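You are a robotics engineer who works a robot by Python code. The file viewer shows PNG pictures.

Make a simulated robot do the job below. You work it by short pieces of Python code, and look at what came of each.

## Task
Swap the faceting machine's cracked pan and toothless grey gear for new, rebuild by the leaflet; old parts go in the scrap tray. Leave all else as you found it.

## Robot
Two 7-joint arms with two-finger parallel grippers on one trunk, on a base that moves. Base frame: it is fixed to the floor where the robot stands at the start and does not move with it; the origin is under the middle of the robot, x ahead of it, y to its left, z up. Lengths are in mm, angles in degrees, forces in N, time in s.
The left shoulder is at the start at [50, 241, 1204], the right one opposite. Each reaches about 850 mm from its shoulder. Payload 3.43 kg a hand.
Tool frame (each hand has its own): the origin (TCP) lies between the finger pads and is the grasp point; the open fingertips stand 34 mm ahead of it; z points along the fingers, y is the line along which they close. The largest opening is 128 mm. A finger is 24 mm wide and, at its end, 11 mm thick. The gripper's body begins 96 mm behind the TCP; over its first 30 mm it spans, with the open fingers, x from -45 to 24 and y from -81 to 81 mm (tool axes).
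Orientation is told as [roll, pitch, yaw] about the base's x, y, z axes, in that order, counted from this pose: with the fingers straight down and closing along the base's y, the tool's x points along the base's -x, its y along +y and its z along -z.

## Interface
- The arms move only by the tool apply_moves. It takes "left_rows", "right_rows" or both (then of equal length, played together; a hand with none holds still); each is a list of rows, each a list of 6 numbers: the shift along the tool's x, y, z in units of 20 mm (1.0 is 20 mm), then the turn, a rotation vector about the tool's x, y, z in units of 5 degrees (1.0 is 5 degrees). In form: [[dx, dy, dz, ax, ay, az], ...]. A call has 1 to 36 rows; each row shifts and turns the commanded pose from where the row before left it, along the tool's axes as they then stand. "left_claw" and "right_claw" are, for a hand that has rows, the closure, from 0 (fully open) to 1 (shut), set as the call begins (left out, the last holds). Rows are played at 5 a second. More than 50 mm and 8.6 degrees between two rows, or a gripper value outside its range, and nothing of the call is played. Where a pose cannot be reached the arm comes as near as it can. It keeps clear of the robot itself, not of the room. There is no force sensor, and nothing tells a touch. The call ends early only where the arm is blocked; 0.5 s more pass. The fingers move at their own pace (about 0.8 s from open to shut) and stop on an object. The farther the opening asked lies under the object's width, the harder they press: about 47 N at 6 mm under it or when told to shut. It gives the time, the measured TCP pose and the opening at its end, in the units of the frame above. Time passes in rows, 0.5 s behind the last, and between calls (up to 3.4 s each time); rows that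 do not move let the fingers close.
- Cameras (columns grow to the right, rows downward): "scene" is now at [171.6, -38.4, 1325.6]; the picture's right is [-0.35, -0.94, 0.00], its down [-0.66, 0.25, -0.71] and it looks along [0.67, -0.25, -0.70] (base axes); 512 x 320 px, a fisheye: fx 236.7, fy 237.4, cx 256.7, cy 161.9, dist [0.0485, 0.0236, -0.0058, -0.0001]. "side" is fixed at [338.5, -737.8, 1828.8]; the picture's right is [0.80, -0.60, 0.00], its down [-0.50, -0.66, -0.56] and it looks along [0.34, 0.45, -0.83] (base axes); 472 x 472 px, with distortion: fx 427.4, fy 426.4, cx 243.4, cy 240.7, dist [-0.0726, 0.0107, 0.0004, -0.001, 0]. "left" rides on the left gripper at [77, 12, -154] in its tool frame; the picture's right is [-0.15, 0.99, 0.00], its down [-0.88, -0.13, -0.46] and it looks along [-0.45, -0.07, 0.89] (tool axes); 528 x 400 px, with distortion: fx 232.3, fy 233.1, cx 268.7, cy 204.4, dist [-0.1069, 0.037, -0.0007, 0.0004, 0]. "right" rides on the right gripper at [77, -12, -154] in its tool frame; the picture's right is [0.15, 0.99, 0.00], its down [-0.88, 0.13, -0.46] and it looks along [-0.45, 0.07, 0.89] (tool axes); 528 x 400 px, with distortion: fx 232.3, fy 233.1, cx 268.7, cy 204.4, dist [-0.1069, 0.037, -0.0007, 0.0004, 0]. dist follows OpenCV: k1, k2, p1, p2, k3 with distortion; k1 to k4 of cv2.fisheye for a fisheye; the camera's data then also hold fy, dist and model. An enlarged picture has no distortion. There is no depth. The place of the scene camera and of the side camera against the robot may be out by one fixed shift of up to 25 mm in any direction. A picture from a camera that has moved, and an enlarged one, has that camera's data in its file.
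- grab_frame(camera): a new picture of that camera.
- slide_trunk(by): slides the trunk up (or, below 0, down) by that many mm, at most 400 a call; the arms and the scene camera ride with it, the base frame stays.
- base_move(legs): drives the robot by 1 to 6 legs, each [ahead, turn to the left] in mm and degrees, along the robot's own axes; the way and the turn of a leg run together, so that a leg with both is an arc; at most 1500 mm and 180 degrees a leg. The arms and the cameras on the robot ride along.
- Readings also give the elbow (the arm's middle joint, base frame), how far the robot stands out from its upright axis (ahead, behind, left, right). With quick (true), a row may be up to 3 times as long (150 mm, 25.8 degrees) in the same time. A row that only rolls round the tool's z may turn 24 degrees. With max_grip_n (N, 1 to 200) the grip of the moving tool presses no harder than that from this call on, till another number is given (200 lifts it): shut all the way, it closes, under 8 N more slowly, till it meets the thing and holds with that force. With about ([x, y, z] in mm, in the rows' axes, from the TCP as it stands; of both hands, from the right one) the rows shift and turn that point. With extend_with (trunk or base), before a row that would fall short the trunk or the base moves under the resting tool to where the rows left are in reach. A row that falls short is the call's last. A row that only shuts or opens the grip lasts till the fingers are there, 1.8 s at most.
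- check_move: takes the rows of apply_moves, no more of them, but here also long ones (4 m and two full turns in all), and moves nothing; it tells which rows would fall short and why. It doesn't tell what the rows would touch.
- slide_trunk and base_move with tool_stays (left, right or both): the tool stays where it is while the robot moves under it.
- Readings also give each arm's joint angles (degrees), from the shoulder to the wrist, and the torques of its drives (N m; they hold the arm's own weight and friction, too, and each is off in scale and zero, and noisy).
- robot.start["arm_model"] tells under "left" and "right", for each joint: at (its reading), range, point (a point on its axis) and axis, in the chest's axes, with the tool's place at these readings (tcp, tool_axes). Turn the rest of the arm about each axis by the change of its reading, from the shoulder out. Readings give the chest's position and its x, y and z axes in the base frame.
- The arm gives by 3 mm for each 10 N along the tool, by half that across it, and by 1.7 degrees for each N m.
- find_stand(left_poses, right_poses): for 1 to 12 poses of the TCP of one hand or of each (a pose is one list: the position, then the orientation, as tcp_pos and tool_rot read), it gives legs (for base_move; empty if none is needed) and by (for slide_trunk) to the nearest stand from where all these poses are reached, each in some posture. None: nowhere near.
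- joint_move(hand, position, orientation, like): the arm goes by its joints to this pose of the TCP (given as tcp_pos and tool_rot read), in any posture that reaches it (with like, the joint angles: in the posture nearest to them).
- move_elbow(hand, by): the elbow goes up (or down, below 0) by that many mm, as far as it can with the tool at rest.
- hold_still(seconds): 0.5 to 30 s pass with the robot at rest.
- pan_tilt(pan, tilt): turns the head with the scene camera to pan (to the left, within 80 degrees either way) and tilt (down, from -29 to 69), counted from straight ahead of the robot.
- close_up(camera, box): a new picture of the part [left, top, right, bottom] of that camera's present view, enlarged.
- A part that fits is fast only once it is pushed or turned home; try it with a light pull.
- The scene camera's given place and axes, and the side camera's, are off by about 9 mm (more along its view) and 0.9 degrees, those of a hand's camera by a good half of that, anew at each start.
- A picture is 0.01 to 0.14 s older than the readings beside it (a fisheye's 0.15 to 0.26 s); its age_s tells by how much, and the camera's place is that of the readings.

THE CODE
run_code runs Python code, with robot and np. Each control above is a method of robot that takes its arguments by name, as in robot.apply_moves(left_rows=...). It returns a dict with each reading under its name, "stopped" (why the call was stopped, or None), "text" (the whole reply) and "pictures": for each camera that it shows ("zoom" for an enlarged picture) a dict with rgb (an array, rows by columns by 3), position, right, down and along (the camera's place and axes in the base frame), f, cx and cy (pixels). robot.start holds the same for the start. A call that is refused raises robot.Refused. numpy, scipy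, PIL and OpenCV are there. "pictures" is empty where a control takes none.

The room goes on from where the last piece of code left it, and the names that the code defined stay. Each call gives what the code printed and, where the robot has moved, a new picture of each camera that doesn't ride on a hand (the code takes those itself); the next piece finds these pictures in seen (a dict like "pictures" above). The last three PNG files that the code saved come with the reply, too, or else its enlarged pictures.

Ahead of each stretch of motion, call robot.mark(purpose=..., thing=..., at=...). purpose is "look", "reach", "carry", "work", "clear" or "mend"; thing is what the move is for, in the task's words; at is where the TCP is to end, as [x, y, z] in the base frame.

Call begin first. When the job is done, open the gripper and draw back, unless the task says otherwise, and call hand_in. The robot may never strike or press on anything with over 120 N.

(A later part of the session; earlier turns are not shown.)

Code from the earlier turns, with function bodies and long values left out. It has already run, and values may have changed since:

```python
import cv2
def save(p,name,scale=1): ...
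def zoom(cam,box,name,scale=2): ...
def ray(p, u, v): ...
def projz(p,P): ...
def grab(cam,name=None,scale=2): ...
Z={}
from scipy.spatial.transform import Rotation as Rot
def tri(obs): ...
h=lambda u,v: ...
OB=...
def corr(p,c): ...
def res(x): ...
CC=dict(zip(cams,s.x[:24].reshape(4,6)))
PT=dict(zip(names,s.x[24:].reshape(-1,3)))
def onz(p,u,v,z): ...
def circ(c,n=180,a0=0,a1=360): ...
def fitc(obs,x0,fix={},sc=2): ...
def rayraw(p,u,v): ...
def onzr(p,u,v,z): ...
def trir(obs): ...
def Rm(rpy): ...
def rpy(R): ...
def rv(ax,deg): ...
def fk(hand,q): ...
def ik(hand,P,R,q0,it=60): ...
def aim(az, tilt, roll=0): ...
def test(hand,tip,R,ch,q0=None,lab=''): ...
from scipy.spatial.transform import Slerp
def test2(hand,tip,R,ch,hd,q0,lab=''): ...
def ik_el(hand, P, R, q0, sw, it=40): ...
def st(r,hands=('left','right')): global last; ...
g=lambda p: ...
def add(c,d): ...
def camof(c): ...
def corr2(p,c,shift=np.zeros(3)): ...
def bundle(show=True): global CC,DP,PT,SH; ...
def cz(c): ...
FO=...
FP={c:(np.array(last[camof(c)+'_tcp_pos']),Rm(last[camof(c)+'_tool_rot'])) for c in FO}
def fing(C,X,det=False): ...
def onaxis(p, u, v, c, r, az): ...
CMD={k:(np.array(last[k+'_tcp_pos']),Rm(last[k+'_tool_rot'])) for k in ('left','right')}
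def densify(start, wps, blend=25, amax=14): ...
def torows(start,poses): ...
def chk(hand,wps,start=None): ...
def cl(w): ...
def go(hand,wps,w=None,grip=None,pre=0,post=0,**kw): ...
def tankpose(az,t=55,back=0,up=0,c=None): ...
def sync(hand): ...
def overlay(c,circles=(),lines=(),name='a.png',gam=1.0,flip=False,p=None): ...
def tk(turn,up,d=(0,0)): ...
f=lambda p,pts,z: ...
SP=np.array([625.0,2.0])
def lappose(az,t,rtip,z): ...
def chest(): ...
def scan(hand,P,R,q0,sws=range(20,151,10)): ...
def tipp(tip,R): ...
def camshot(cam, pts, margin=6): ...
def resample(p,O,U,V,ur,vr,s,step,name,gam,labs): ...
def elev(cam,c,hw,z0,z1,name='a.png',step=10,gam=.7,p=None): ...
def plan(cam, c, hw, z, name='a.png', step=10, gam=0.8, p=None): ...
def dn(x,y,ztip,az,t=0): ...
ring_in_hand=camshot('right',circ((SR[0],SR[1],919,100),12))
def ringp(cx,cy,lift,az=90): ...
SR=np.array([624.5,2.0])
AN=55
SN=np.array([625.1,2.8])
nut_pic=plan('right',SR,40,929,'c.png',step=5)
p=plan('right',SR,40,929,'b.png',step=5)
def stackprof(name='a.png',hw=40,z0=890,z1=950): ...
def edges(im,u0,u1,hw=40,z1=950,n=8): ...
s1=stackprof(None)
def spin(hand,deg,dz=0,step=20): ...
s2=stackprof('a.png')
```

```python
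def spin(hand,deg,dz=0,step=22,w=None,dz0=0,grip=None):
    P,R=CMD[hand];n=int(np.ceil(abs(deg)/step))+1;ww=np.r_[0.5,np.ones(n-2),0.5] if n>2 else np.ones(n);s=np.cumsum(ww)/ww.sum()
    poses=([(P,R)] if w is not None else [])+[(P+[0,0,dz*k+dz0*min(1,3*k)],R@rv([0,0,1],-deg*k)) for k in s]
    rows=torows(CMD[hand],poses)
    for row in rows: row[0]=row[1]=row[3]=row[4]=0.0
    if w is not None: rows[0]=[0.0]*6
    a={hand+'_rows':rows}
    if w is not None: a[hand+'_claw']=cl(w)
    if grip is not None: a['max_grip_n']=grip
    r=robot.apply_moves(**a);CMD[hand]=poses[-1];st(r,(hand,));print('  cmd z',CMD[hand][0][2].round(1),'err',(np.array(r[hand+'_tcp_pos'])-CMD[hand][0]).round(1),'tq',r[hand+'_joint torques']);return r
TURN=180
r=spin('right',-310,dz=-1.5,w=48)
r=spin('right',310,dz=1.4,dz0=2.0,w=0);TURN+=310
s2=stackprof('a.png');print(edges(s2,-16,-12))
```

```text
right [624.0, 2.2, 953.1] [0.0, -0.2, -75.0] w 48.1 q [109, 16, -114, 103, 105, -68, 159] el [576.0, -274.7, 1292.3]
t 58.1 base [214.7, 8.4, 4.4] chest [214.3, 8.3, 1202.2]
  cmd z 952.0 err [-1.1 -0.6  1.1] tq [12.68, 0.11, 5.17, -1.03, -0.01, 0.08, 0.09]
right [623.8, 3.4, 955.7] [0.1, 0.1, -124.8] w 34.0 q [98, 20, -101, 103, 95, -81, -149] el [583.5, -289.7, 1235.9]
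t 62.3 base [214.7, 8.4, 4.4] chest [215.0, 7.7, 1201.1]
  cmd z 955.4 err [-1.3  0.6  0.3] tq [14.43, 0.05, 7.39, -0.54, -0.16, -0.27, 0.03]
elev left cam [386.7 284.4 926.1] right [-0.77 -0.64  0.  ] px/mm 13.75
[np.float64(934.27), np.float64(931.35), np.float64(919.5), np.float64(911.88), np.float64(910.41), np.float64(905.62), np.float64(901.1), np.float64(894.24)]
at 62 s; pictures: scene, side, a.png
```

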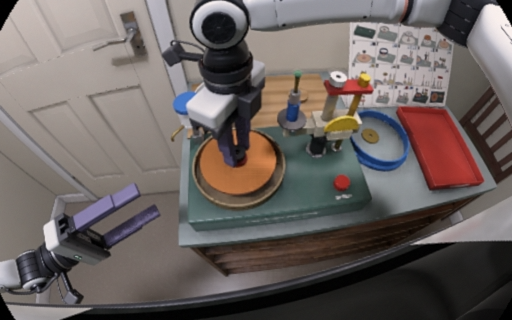

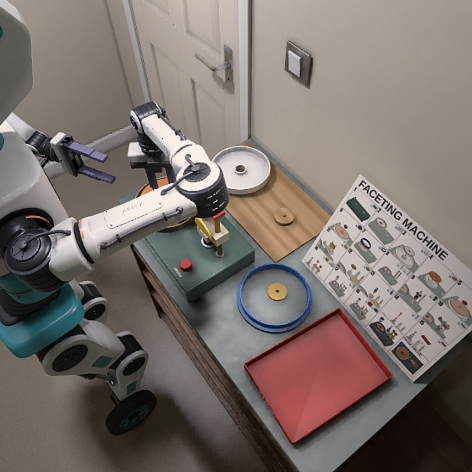

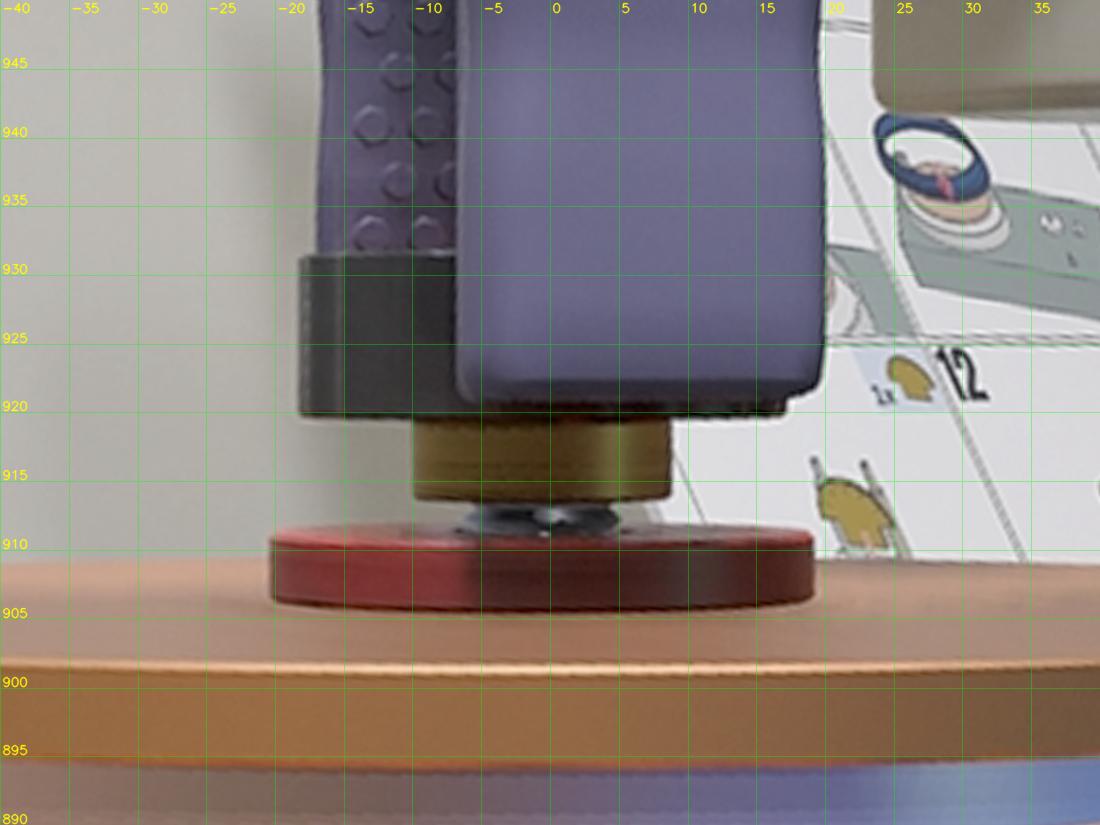

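```python
r=spin('right',-310,dz=-2.2,w=48)
r=spin('right',310,dz=1.3,dz0=2.2,w=0);TURN+=310
s2=stackprof('a.png');print(TURN,edges(s2,-16,-12))
```

```text
right [623.8, 3.0, 956.0] [0.3, 0.0, -75.2] w 48.4 q [109, 16, -114, 103, 105, -68, 159] el [572.5, -277.2, 1297.7]
t 66.6 base [214.7, 8.4, 4.4] chest [215.2, 8.0, 1204.0]
  cmd z 953.2 err [-1.3  0.2  2.8] tq [12.83, -0.21, 5.19, -1.23, 0.02, -0.09, 0.03]
right [624.2, 1.6, 956.0] [0.3, -0.1, -124.9] w 34.2 q [98, 20, -100, 103, 95, -81, -149] el [584.3, -290.6, 1240.0]
t 70.8 base [214.7, 8.4, 4.4] chest [214.1, 8.8, 1202.7]
  cmd z 956.7 err [-0.9 -1.2 -0.7] tq [14.55, 0.28, 7.74, -0.3, -0.19, -0.2, -0.01]
elev left cam [386.7 284.5 926.1] right [-0.77 -0.64  0.  ] px/mm 13.75
800 [np.float64(932.84), np.float64(920.98), np.float64(911.82), np.float64(910.33), np.float64(905.55), np.float64(901.01), np.float64(894.15), np.float64(890.72)]
at 71 s; pictures: scene, side, a.png
```

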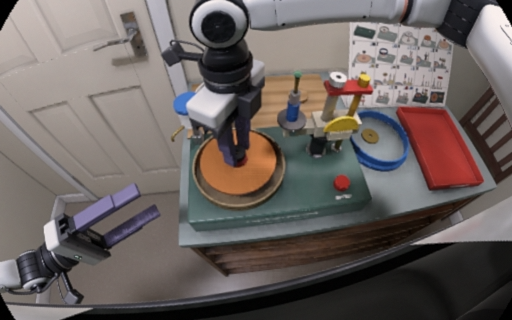

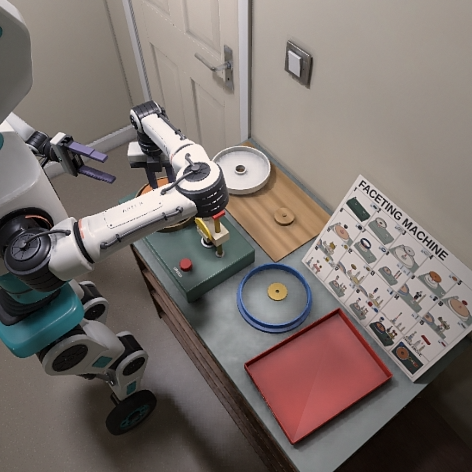

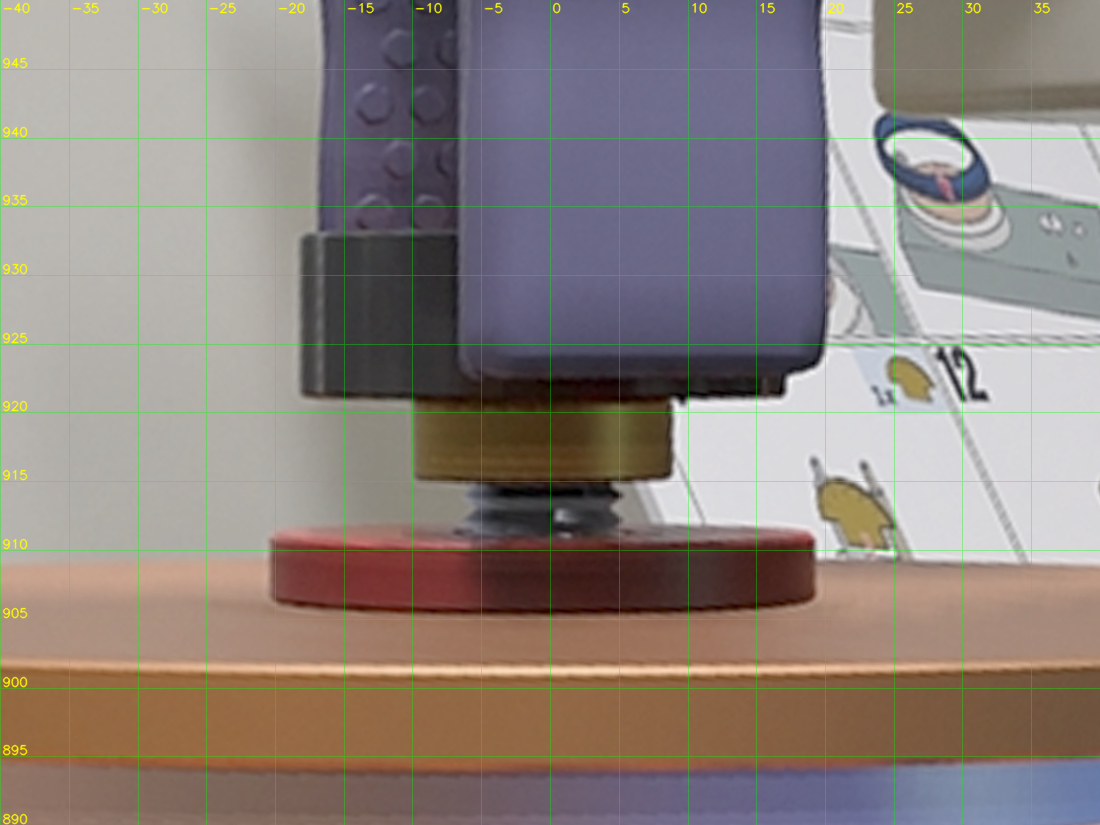

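```python
def nuttop():
    s=stackprof('a.png');c=s[:,int((-15+40)*10):int((-11+40)*10)].mean(1)
    dark=(c.max(1)<95)&(np.abs(c[:,2]-c[:,1])<12)
    e=edges(s,-15,-11,n=10);bot=[x for x in e if 916<x<935]
    return e
for k in range(2):
    r=spin('right',-320 if k==0 else -325,dz=-2.4,w=48)
    r=spin('right',325,dz=1.55,dz0=2.4,w=0);TURN+=325
    e=nuttop();exp=917.35+TURN/360*1.75-0.2;near=min(e,key=lambda x:abs(x-exp));print(TURN,'expected underside',round(exp,2),'seen',near,e)
    if abs(near-exp)>0.45: break
```

```text
right [624.4, 3.7, 954.3] [0.2, 0.0, -84.8] w 48.5 q [110, 16, -115, 103, 105, -68, 169] el [574.7, -271.5, 1299.8]
t 75.1 base [214.7, 8.4, 4.4] chest [214.2, 9.6, 1203.9]
  cmd z 954.3 err [-0.7  0.9  0. ] tq [12.18, 0.05, 5.4, -1.14, 0.09, -0.02, 0.01]
right [624.3, 1.8, 958.6] [0.2, 0.0, -119.5] w 34.1 q [98, 20, -100, 103, 95, -81, -154] el [584.9, -294.9, 1236.4]
t 79.1 base [214.7, 8.4, 4.4] chest [213.8, 8.8, 1201.6]
  cmd z 958.2 err [-0.8 -1.   0.4] tq [12.18, 0.16, 6.15, 0.05, -0.12, -0.09, 0.01]
elev left cam [386.4 284.4 926.1] right [-0.77 -0.64  0.  ] px/mm 13.75
1125 expected underside 922.62 seen 924.94 [np.float64(946.89), np.float64(944.59), np.float64(942.97), np.float64(938.82), np.float64(936.81), np.float64(924.94), np.float64(910.51), np.float64(905.67), np.float64(901.19), np.float64(894.28)]
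at 79 s; pictures: scene, side, a.png
```

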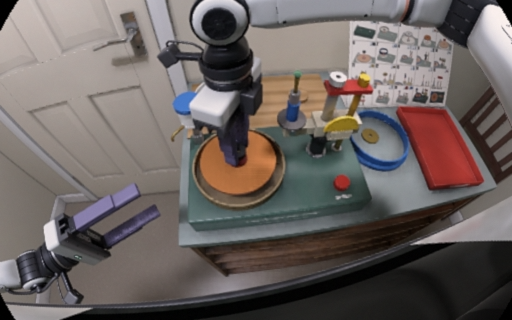

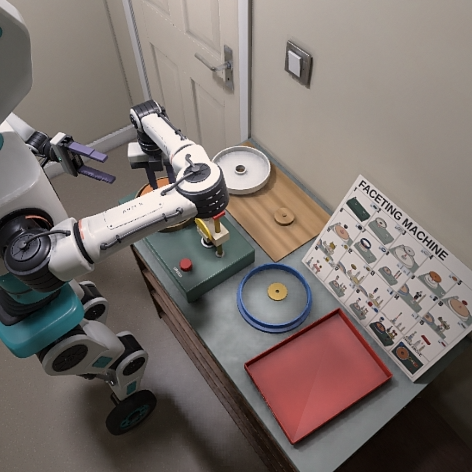

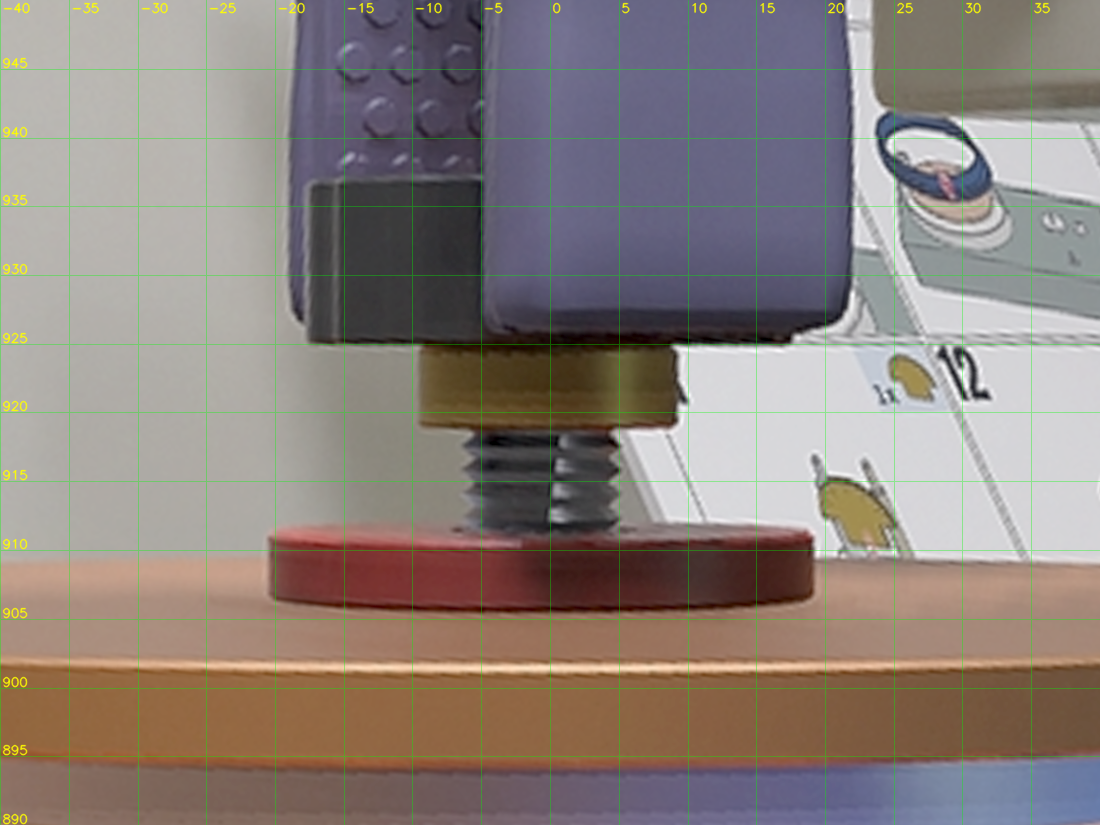

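```python
nut_free=CMD['right']
for pts in ([('l2',(294,116)),('r1',(484,297)),('sc5',(510,1007)),('r2',(803,405)),('sd4',(36,147))],):
    print(tri([(cz(c),h(*uv)) for c,uv in pts]))
p=elev('left',(555.8,-201.6),40,850,910,'a.png',step=5)
p=elev('left',(711,87),40,850,960,'b.png',step=5)
```

```text
(array([ 530.07097144, -201.11913067,  869.54995543]), [array([ 0.1, -0.9]), array([-1. ,  0.7]), array([-0.9, -0.4]), array([-0.,  0.]), array([-0.2,  0.1])])
elev left cam [386.4 284.4 926.1] right [-0.94 -0.33  0.  ] px/mm 13.75
elev left cam [386.4 284.4 926.1] right [-0.53 -0.85  0.  ] px/mm 8.18
at 79 s; pictures: a.png, b.png
```

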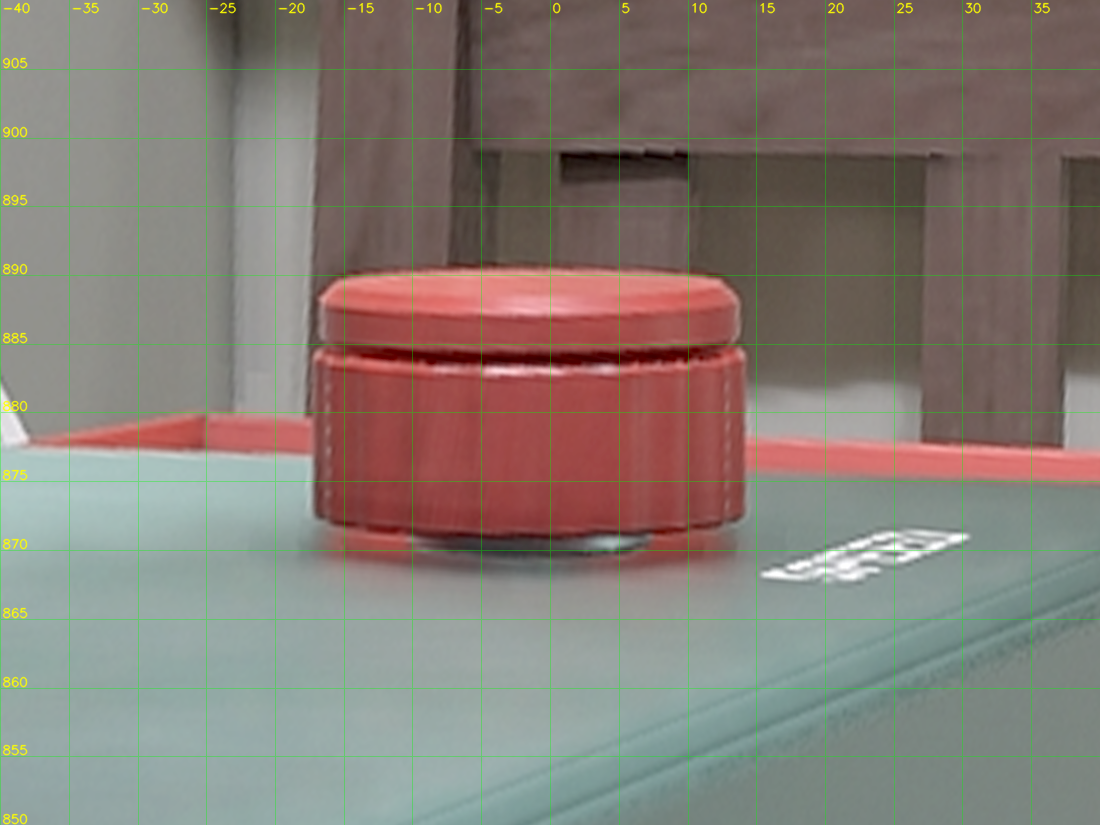

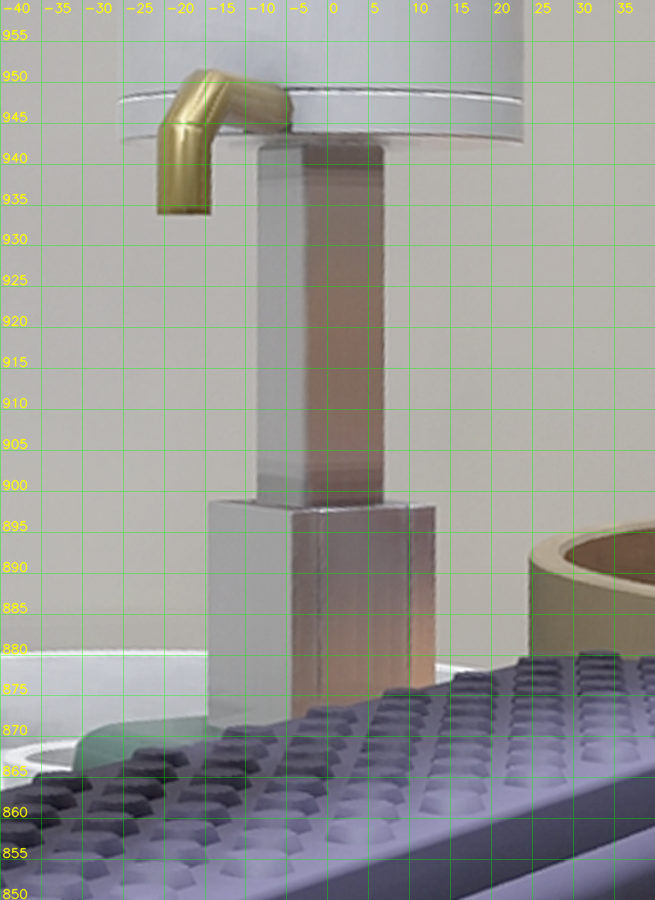

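```python
def seglen(Pa,Ra,Pb,Rb):
    w=np.degrees(Rot.from_matrix(Ra.T@Rb).as_rotvec());ang=np.linalg.norm(w)
    pure=np.hypot(w[0],w[1])<0.02
    return max(np.linalg.norm(Pb-Pa),ang*(2.2 if pure else 5.3),1e-3)
import inspect
def densify(start,wps,blend=25,amax=14):
    Ps=[start[0]]+[np.array(w[0],float) for w in wps];Rs=[start[1]]+[w[1] for w in wps];vs=[w[2] for w in wps]
    L=[seglen(Ps[i],Rs[i],Ps[i+1],Rs[i+1]) for i in range(len(wps))]
    S=np.r_[0,np.cumsum(L)];sl=Slerp(S,Rot.from_matrix(Rs));PA=np.array(Ps)
    lin=lambda s:np.array([np.interp(s,S,PA[:,i]) for i in range(3)])
    def at(s):
        s=min(max(s,0),S[-1])
        for i in range(1,len(S)-1):
            b=min(wps[i-1][3] if len(wps[i-1])>3 else blend,L[i-1]/2,L[i]/2)
            if b>0 and abs(s-S[i])<b:
                t=(s-S[i]+b)/(2*b);P=(1-t)**2*lin(S[i]-b)+2*t*(1-t)*PA[i]+t*t*lin(S[i]+b)
                Rc=Rot.from_matrix(Rs[i]);a=(Rc.inv()*sl(S[i]-b)).as_rotvec();c=(Rc.inv()*sl(S[i]+b)).as_rotvec()
                return P,(Rc*Rot.from_rotvec((1-t)**2*a+t*t*c)).as_matrix()
        return lin(s),sl(s).as_matrix()
    g=np.linspace(0,S[-1],600);ds=g[1]-g[0];v=np.array([vs[min(np.searchsorted(S,s,side='right')-1,len(vs)-1)] for s in g],float)
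    v[0]=min(v[0],4);v[-1]=min(v[-1],3)
    for i in range(1,600): v[i]=min(v[i],np.sqrt(v[i-1]**2+2*amax*ds))
    for i in range(598,-1,-1): v[i]=min(v[i],np.sqrt(v[i+1]**2+2*amax*ds))
    t=np.r_[0,np.cumsum(ds/((v[1:]+v[:-1])/2))];n=max(1,int(np.ceil(t[-1])))
    return [at(np.interp(t[-1]*k/n,t,g)) for k in range(1,n+1)]
def torows(start,poses):
    P,R=start;rows=[]
    for P2,R2 in poses:
        rows.append(list(R.T@(P2-P)/20)+list(np.degrees(Rot.from_matrix(R.T@R2).as_rotvec())/5));P,R=P2,R2
    return [[0.0 if abs(x)<1e-7 else float(x) for x in r] for r in rows]
NP=(541.,-106.)
robot.mark(purpose='carry',thing='black lap nut',at=dn(*NP,876.2,90)[0].round(1).tolist())
wp=[(*dn(*SN,942,240),10,8),(*dn(585,-50,945,165),42),(*dn(*NP,925,90),42,20),(*dn(*NP,885,90),20,0),(*dn(*NP,877,90),5)]
try: r=go('right',wp)
except robot.Refused as e: print('refused',e)
p=elev('left',NP,40,855,915,'a.png',step=5)
p=elev('left',SP,40,890,950,'b.png',step=5)
```

```text
refused row 4 steps farther than a row can; nothing moved
elev left cam [386.4 284.4 926.1] right [-0.93 -0.37  0.  ] px/mm 13.75
elev left cam [386.4 284.4 926.1] right [-0.77 -0.64  0.  ] px/mm 13.75
at 79 s; pictures: scene, side, a.png, b.png
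```

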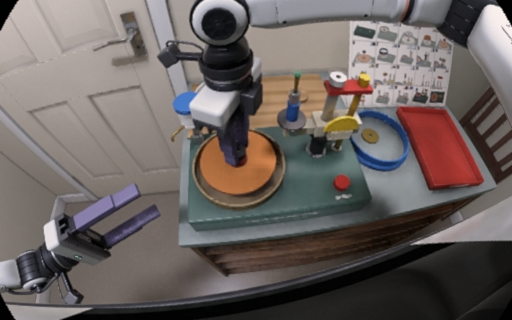

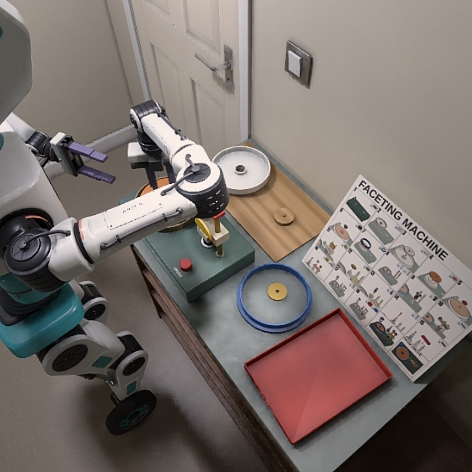

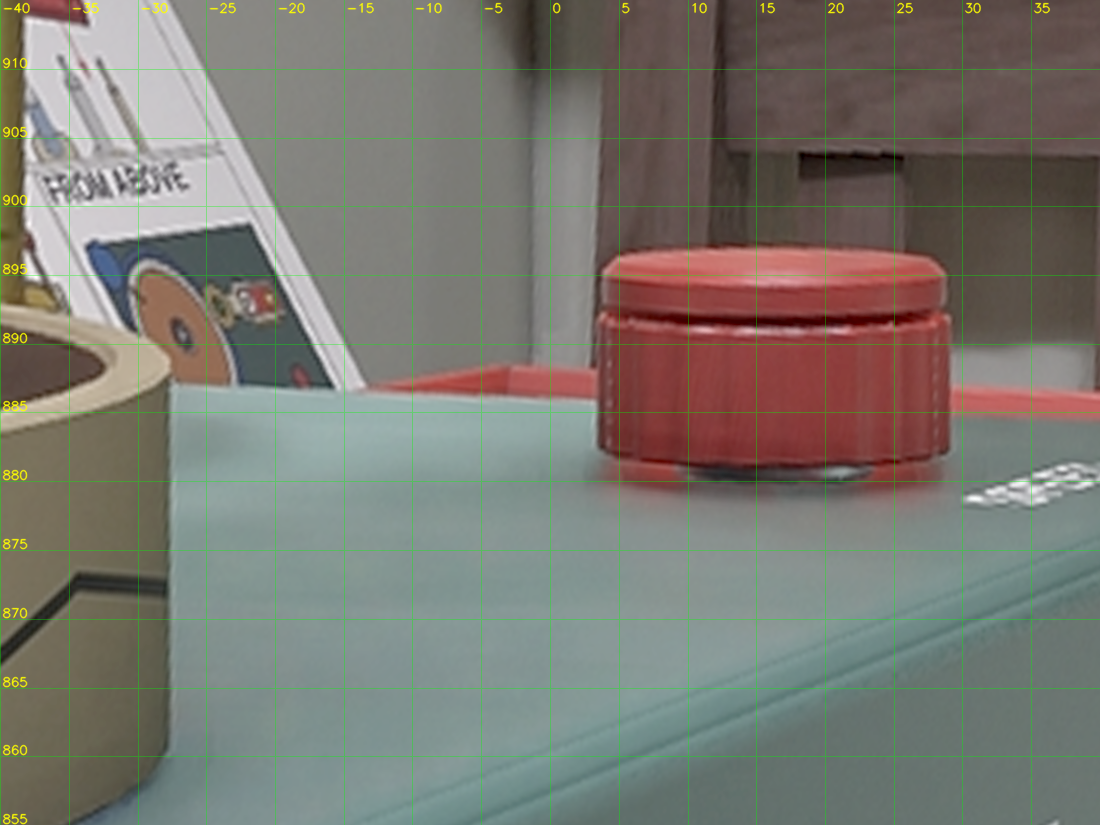

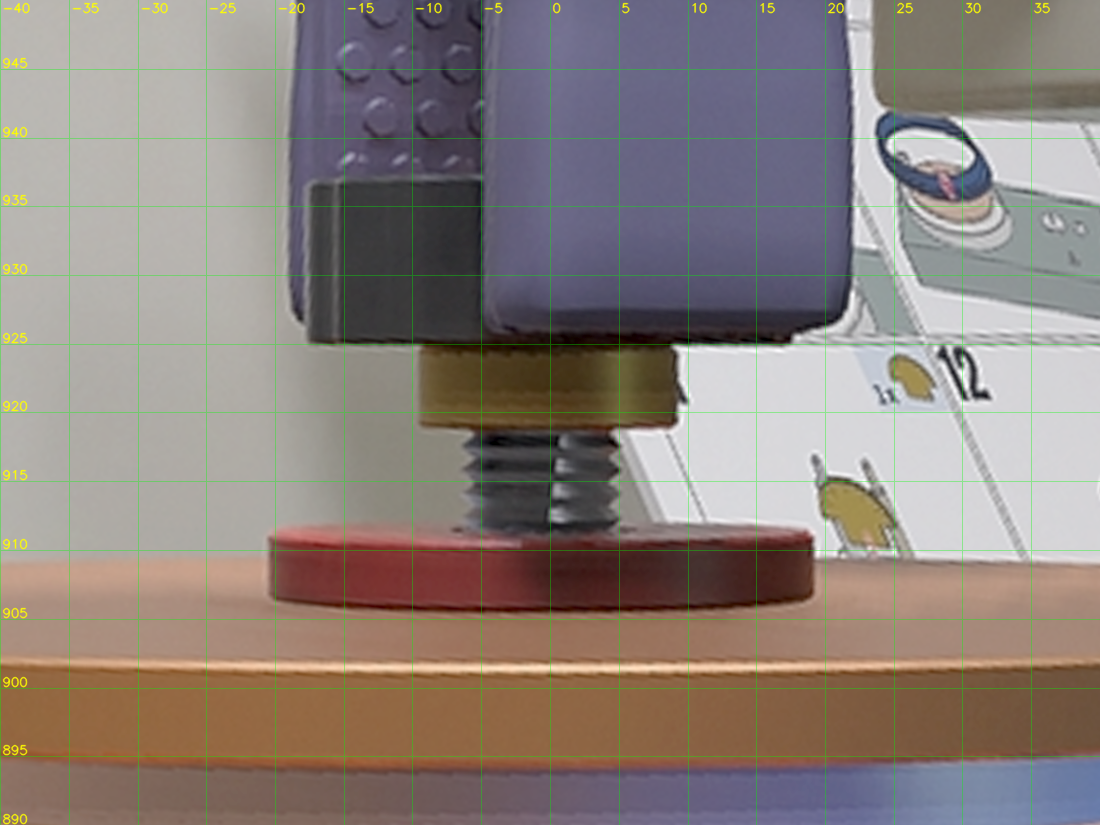

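```python
def seglen(Pa,Ra,Pb,Rb):
    ang=np.degrees(Rot.from_matrix(Ra.T@Rb).magnitude());return max(np.linalg.norm(Pb-Pa),ang*5.3,1e-3)
def play(hand,poses,w=None,grip=None):
    r=None
    while poses:
        n=len(poses) if len(poses)<=36 else min(36,(len(poses)+1)//2)
        a={hand+'_rows':torows(CMD[hand],poses[:n])}
        if w is not None: a[hand+'_claw']=cl(w)
        if grip is not None: a['max_grip_n']=grip
        r=robot.apply_moves(**a);CMD[hand]=poses[n-1];poses=poses[n:]
        if r.get('stopped'):
            print(r['text'][-400:]);CMD[hand]=(np.array(r[hand+'_tcp_pos']),Rm(r[hand+'_tool_rot']));break
    st(r,(hand,));P,R=CMD[hand]
    print('  cmd',P.round(1),'err',(np.array(r[hand+'_tcp_pos'])-P).round(1),np.degrees(Rot.from_matrix(Rm(r[hand+'_tool_rot'])@R.T).as_rotvec()).round(2),'tq',r[hand+'_joint torques'])
    return r
poses=[dn(*SN,z,a) for z,a in [(927,240),(932,240),(936,230),(939,209),(941,187),(943,165),(944,150)]]
poses+=densify(poses[-1],[(*dn(565,-40,943,115),42),(*dn(*NP,925,90),42,20),(*dn(*NP,885,90),20,0),(*dn(*NP,877,90),5)])
r=play('right',poses)
p=elev('left',NP,40,855,915,'a.png',step=5)
p=elev('left',SP,40,890,950,'b.png',step=5)
```

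```text
Traceback (most recent call last):
  File "code50", line 19, in <module>
    r=play('right',poses)
  File "code50", line 11, in play
    r=robot.apply_moves(**a);CMD[hand]=poses[n-1];poses=poses[n:]
Refused: row 3 steps farther than a row can; nothing moved
at 79 s; pictures: scene, side
```

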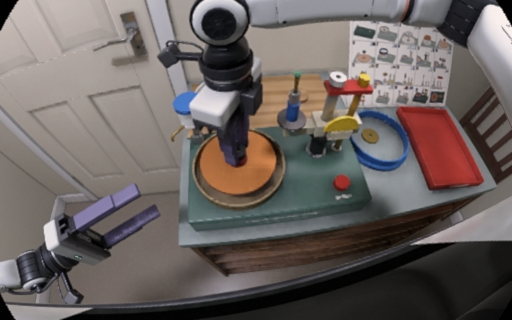

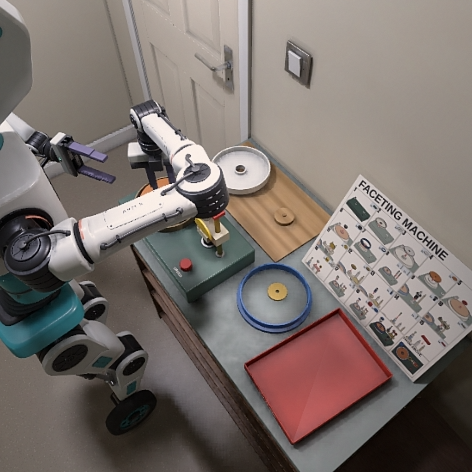

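```python
NP=(540.,-103.)
robot.mark(purpose='carry',thing='black lap nut',at=dn(*NP,876.2,232)[0].round(1).tolist())
wp=[(*dn(*SN,944,240),10,8),(*dn(*NP,935,232),36,20),(*dn(*NP,885,232),20,0),(*dn(*NP,877.5,232),5)]
r=go('right',wp)
p=elev('left',NP,40,855,915,'a.png',step=5)
p=elev('left',SP,40,890,950,'b.png',step=5)
```

```text
right [538.6, -105.3, 911.2] [0.1, 0.0, -127.4] w 34.1 q [94, 41, -106, 131, 83, -78, -138] el [544.3, -395.1, 1213.1]
t 81.9 base [214.7, 8.4, 4.4] chest [214.2, 8.2, 1204.0]
  cmd [ 540.  -103.   911.5] err [-1.4 -2.3 -0.3] [-0.06 -0.08  0.6 ] tq [10.52, -0.4, 5.23, 1.04, 0.02, -0.05, 0.05]
elev left cam [386.4 284.5 926.1] right [-0.93 -0.37  0.  ] px/mm 13.75
elev left cam [386.4 284.5 926.1] right [-0.77 -0.64  0.  ] px/mm 13.75
at 82 s; pictures: scene, side, a.png, b.png
```

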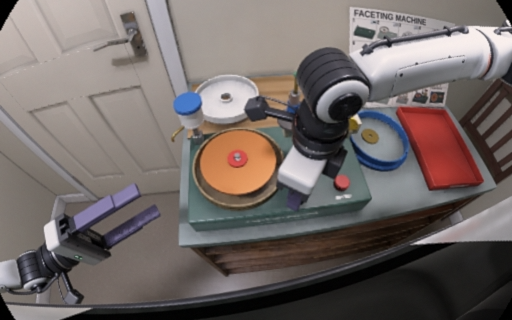

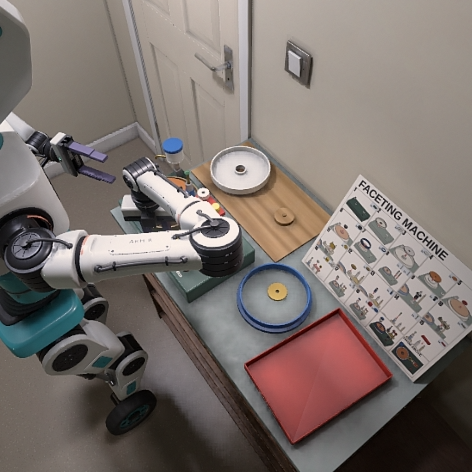

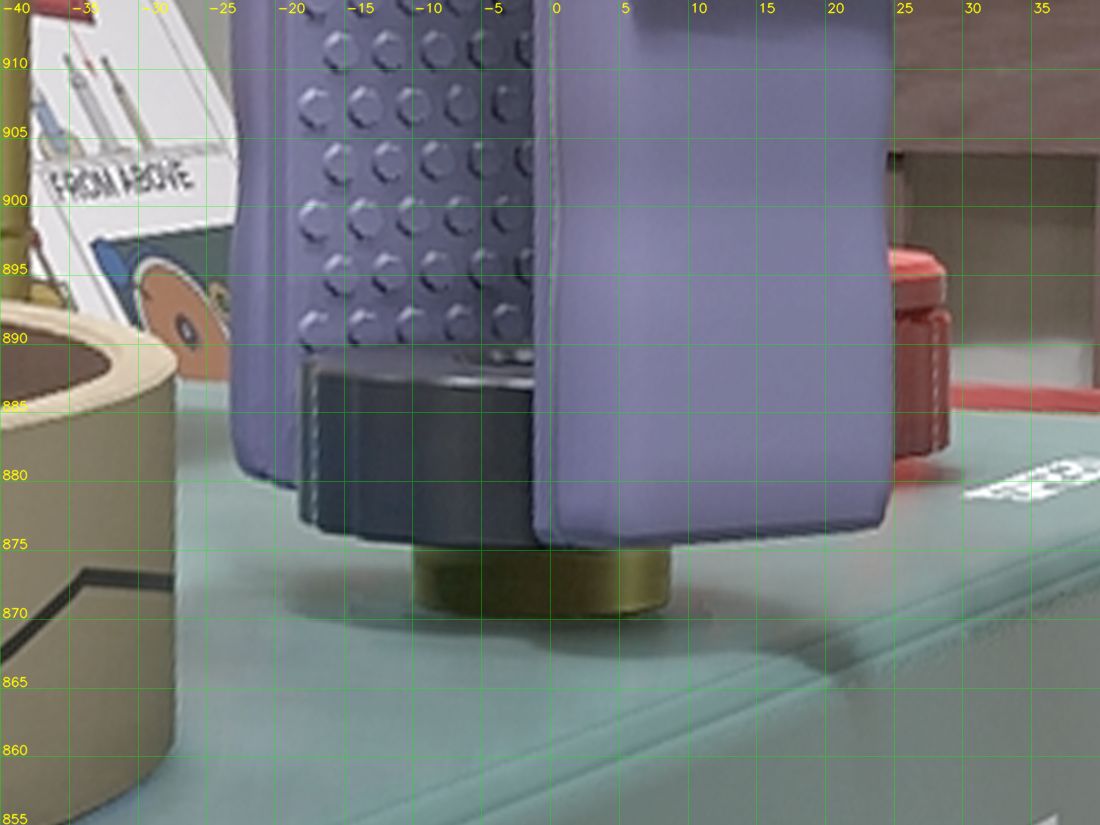

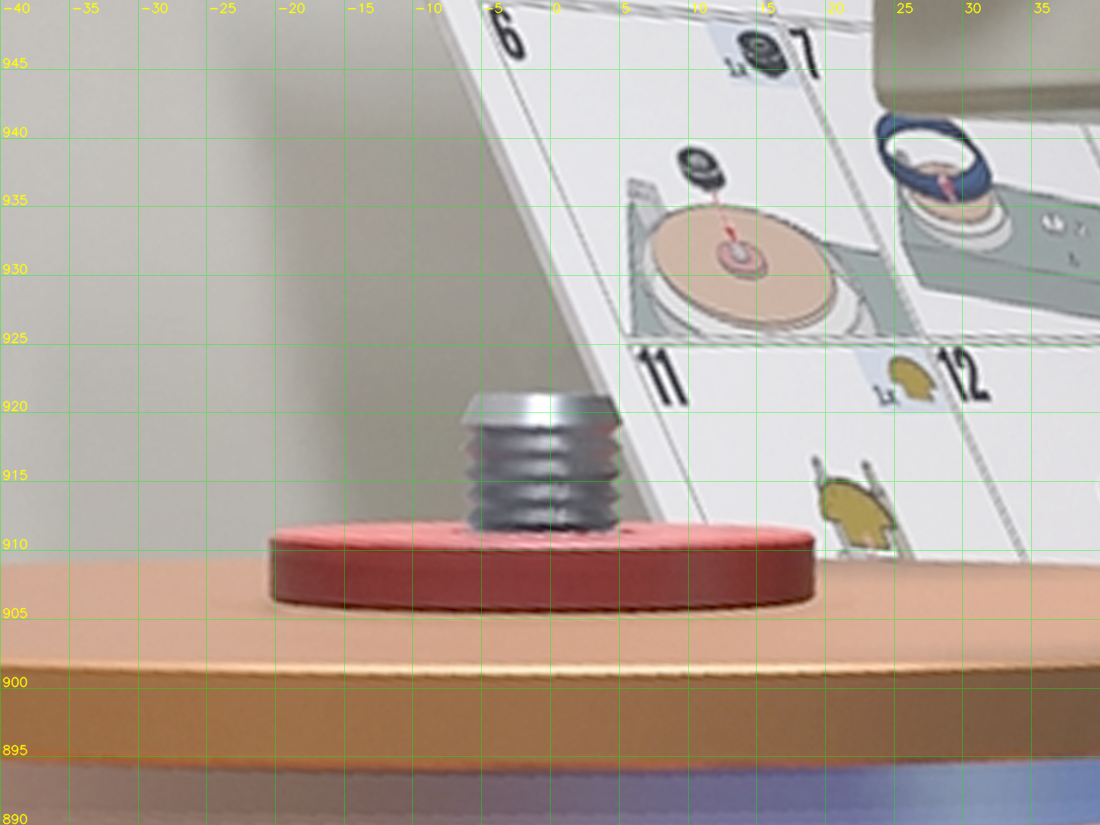

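```python
r=go('right',[(*dn(*NP,876.2,232),3)])
NPARK=CMD['right']
robot.mark(purpose='clear',thing='black lap nut',at=dn(*NP,900,232)[0].round(1).tolist())
r=go('right',[],w=54,post=1)
robot.mark(purpose='reach',thing='red washer',at=dn(*SN,907,160)[0].round(1).tolist())
r=go('right',[(*dn(*NP,930,232),24,20),(*dn(570,-30,940,195),42),(*dn(*SN,935,160),42,10),(*dn(*SN,916,160),12)])
p=elev('left',SP,50,890,950,'a.png',step=5)
p=plan('right',SR,40,911.3,'b.png',step=5)
p=elev('left',NP,40,855,915,'c.png',step=5)
```

```text
right [538.7, -105.3, 910.8] [0.1, 0.0, -127.4] w 34.1 q [94, 41, -106, 131, 83, -78, -138] el [544.3, -395.1, 1213.1]
t 82.4 base [214.7, 8.4, 4.4] chest [214.2, 8.2, 1204.0]
  cmd [ 540.  -103.   910.2] err [-1.3 -2.3  0.6] [-0.06 -0.08  0.6 ] tq [9.85, -1.02, 4.39, 0.64, 0.09, 0.09, -0.01]
right [538.7, -105.3, 910.8] [0.2, 0.0, -127.9] w 54.2 q [94, 41, -106, 131, 83, -78, -138] el [544.3, -395.1, 1213.1]
t 82.9 base [214.7, 8.4, 4.4] chest [214.2, 8.2, 1204.0]
  cmd [ 540.  -103.   910.2] err [-1.3 -2.3  0.6] [-0.12 -0.16  0.1 ] tq [9.46, -0.1, 4.47, 0.99, -0.03, -0.02, 0.07]
right [625.8, 2.6, 952.5] [-0.3, 0.1, 160.0] w 54.2 q [98, 20, -102, 103, 95, -79, -74] el [583.9, -290.7, 1240.4]
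t 86.3 base [214.7, 8.4, 4.4] chest [214.0, 8.2, 1203.1]
  cmd [625.1   2.8 950. ] err [ 0.7 -0.2  2.5] [ 0.25 -0.2   0.  ] tq [12.64, -0.05, 5.65, 0.24, -0.21, 0.08, 0.0]
elev left cam [386.4 284.5 926.1] right [-0.77 -0.64  0.  ] px/mm 11.0
plan right cam [ 700.6  -18.9 1107.3] px/mm 11.25
elev left cam [386.4 284.5 926.1] right [-0.93 -0.37  0.  ] px/mm 13.75
at 86 s; pictures: scene, side, a.png, b.png, c.png
```

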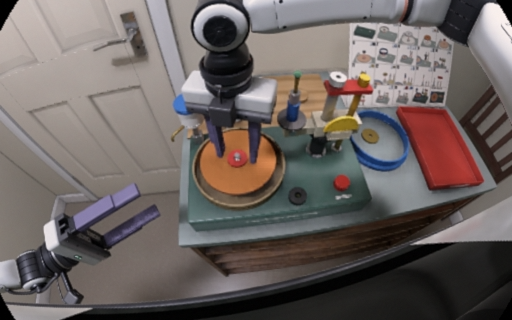

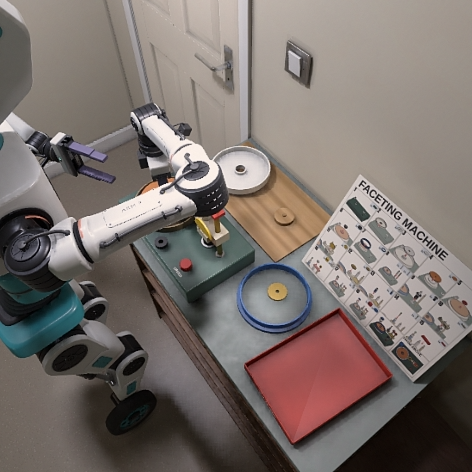

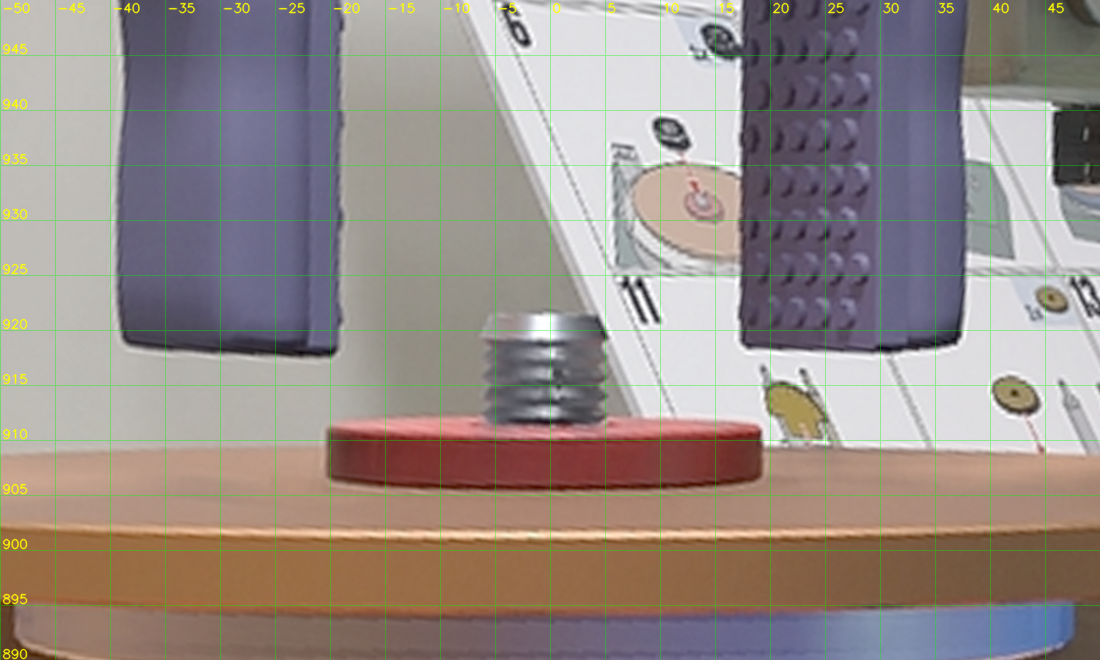

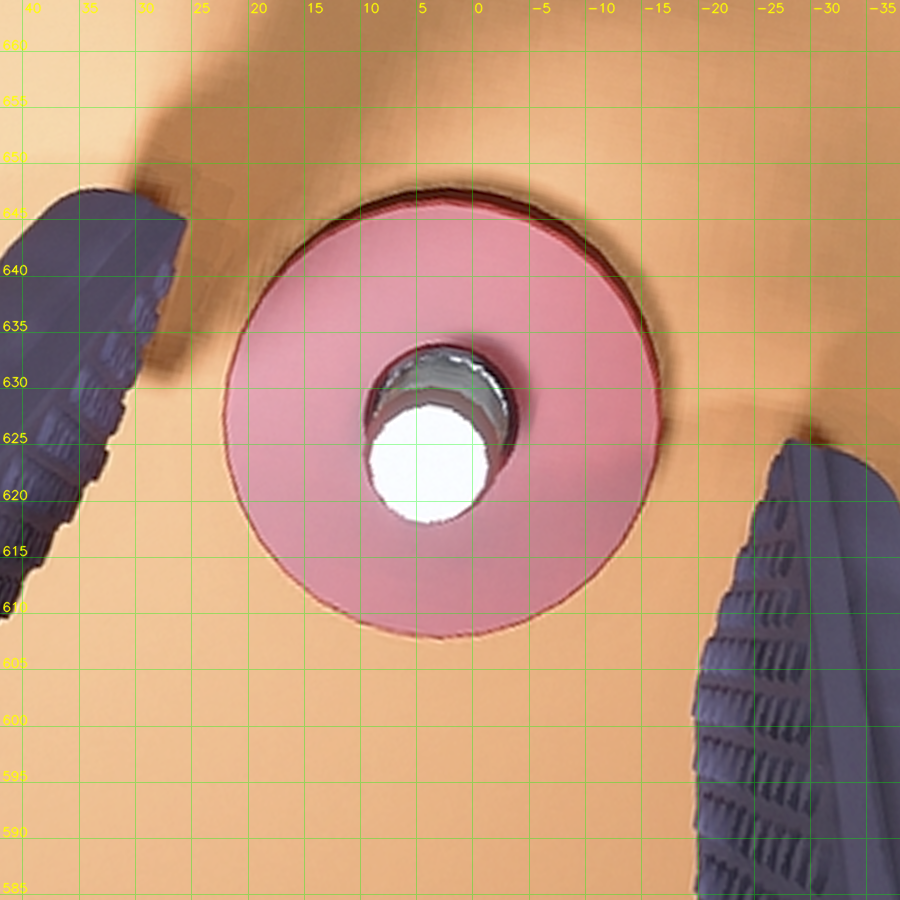

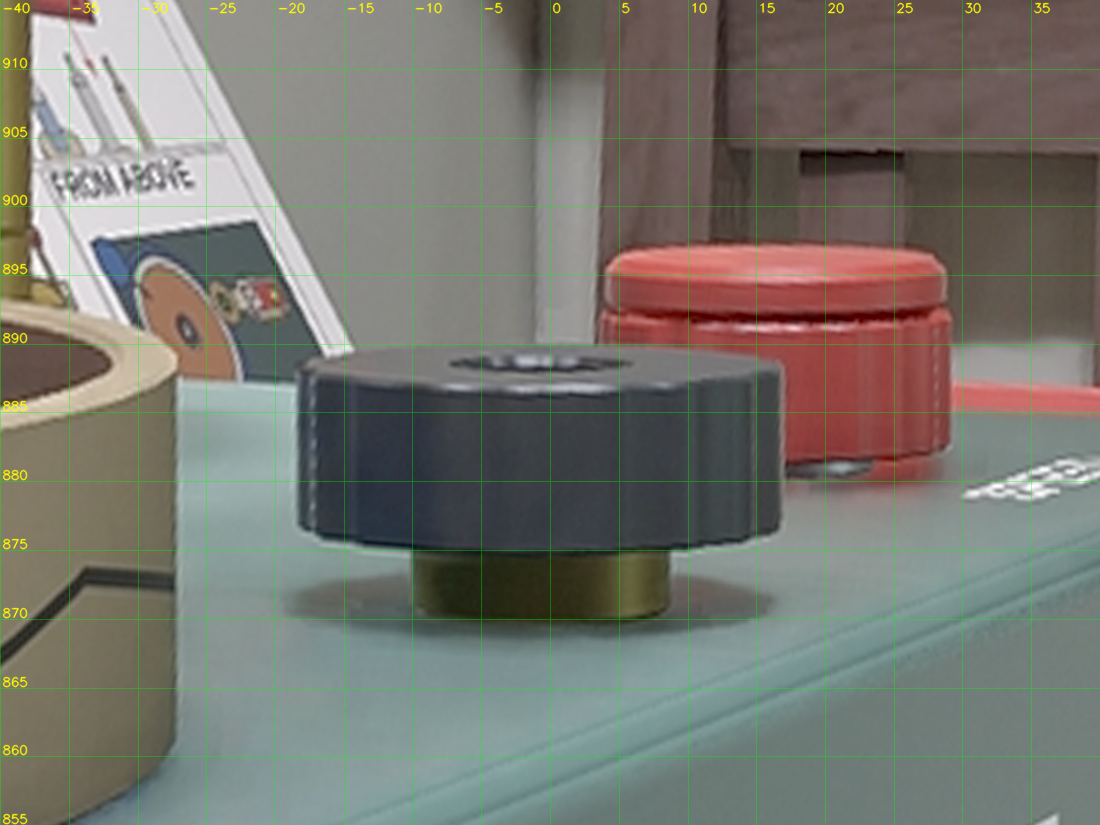

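```python
def uncorr(p,cam):
    c=CC[cam];B=np.array([p['right'],p['down'],p['along']]).T;A=B@Rot.from_rotvec(np.radians(c[3:])).as_matrix().T
    q=dict(p);q['position']=p['position']-A@c[:3]-(SH if cam=='scene' else 0);q['right'],q['down'],q['along']=A.T;return q
def addobs(name,key,p,cam,P):
    Z[key]=uncorr(p,cam);uv=projz(p,np.array(P,float));OB.setdefault(name,{})[key]=tuple((uv+.5)*2-.5)
pr_=plan('right',SR,40,911.3,None);pl_=elev('left',SP,40,890,950,None)
pos=pl_['position'];d=np.array([SP[0]-pos[0],SP[1]-pos[1],0]);d/=np.linalg.norm(d);U=np.cross(d,[0,0,1])
addobs('spin','r10',pr_,'right',[623.3,3.85,911.3]);addobs('wash','r10',pr_,'right',[627.15,2.7,911.3])
addobs('spin','l20',pl_,'left',np.r_[SP,921.3]-0.55*U);addobs('wash','l20',pl_,'left',np.r_[SP,911.3]-0.55*U)
addobs('nut','r11',nut_pic,'right',[625.1,3.3,929]);addobs('nut','l20',pl_,'left',np.r_[SP,929.25]-0.55*U)
addobs('nut','r12',ring_in_hand,'right',PT['nut']);del OB['nut']['r12']
PT['spin']=np.r_[SP,921.];PT['wash']=np.r_[SP,911.]
def fing(C,X,det=False):
    r=[]
    for c in FO:
        p=corr2(Z[c],C[camof(c)]);P,R=FP[c]
        for (x,y),uv in FO[c]: r+=list((projz(p,P+R@np.array([x,y*HG/64,34.]))-h(*uv))/3.0)
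    return r
def coax(C,X): return list((X['spin'][:2]-X['wash'][:2])/0.3)+list((X['spin'][:2]-X['nut'][:2])/0.3)
EXTRA=[fing,coax]
CC0=dict(CC);SH0=SH.copy()
for HG in (64,65.2):
    print('HG',HG);bundle(False);print({k:v.round(2) for k,v in CC.items()},SH.round(1));print({k:PT[k].round(1).tolist() for k in ('nut','spin','wash','lid','quill','gear','hub','tFL')});print(np.round(np.array(fing(CC,PT))*3,1))
    q=corr2(Z['r10'],CC['right']);uv=projz(pr_,np.array([[627.15,22.05,911.3],[627.15,-16.65,911.3]]));print('washer dia',np.linalg.norm(onz(q,*uv[0],PT['wash'][2])-onz(q,*uv[1],PT['wash'][2])))
    print('lap',fitc([(cz('l1'),[(388,325),(722,335),(555,190),(555,473)]),(cz('sc2'),[(357,615),(913,532),(715,386)]),(cz('sd2'),[(143,655),(420,437),(370,823)]),(cz('sc4'),[(256,630),(705,615),(490,444),(475,820)]),(cz('l2'),[(571,280),(880,300),(725,132),(735,438)])],[623,0,905,76]))
```

```text
plan right cam [ 700.6  -18.9 1107.3] px/mm 11.25
elev left cam [386.4 284.5 926.1] right [-0.77 -0.64  0.  ] px/mm 13.75
HG 64
{'scene': array([ 3.91,  8.4 , -4.63,  0.95, -0.79,  0.08]), 'side': array([ 9.09, 16.2 ,  2.5 ,  0.57, -0.54,  0.07]), 'left': array([ 0.33, -5.14,  9.95, -0.28,  0.11,  0.35]), 'right': array([ 6.04,  0.02, -1.9 , -0.06, -0.25, -0.19])} [ 1.4 -6.2 -4.6]
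{'nut': [625.6, 2.8, 928.1], 'spin': [625.7, 2.8, 920.1], 'wash': [625.7, 2.7, 910.1], 'lid': [712.0, 87.6, 993.4], 'quill': [649.9, -103.9, 1043.6], 'gear': [655.7, -364.7, 804.8], 'hub': [895.7, 21.4, 836.1], 'tFL': [531.3, -485.4, 826.6]}
[-1.  -1.5  0.6  1.9 -4.4 -2.3 -1.6 -0.1  1.1 -2.2  1.1  0.5 -0.4 -5.6 -0.5  2.2]
washer dia 38.93740817812455
lap (array([625.3,   2.7, 904.8,  75.6]), np.float64(0.41))
HG 65.2
{'scene': array([ 5.06,  6.39, -5.38,  0.96, -0.75,  0.02]), 'side': array([ 9.59, 15.53, -4.04,  0.5 , -0.51,  0.02]), 'left': array([ 0.62, -4.9 ,  7.6 , -0.27,  0.06,  0.31]), 'right': array([ 6.37,  0.47, -5.02,  0.02, -0.31, -0.21])} [-1.2 -4.8 -4.6]
{'nut': [625.3, 2.5, 928.0], 'spin': [625.4, 2.5, 920.0], 'wash': [625.5, 2.5, 909.9], 'lid': [711.8, 87.9, 993.9], 'quill': [649.8, -104.4, 1044.4], 'gear': [655.9, -366.9, 804.4], 'hub': [896.7, 21.2, 835.7], 'tFL': [530.9, -488.1, 826.6]}
[-4.  -1.  -2.9  0.8 -2.1 -2.   0.5 -1.4 -0.5 -0.8 -0.4 -0.3  0.4 -3.7  0.9  2.2]
washer dia 39.550751016613184
lap (array([624.9,   2.3, 905.1,  75.9]), np.float64(0.37))
at 86 s; pictures: 251_zoom.png, 254_zoom.png
```

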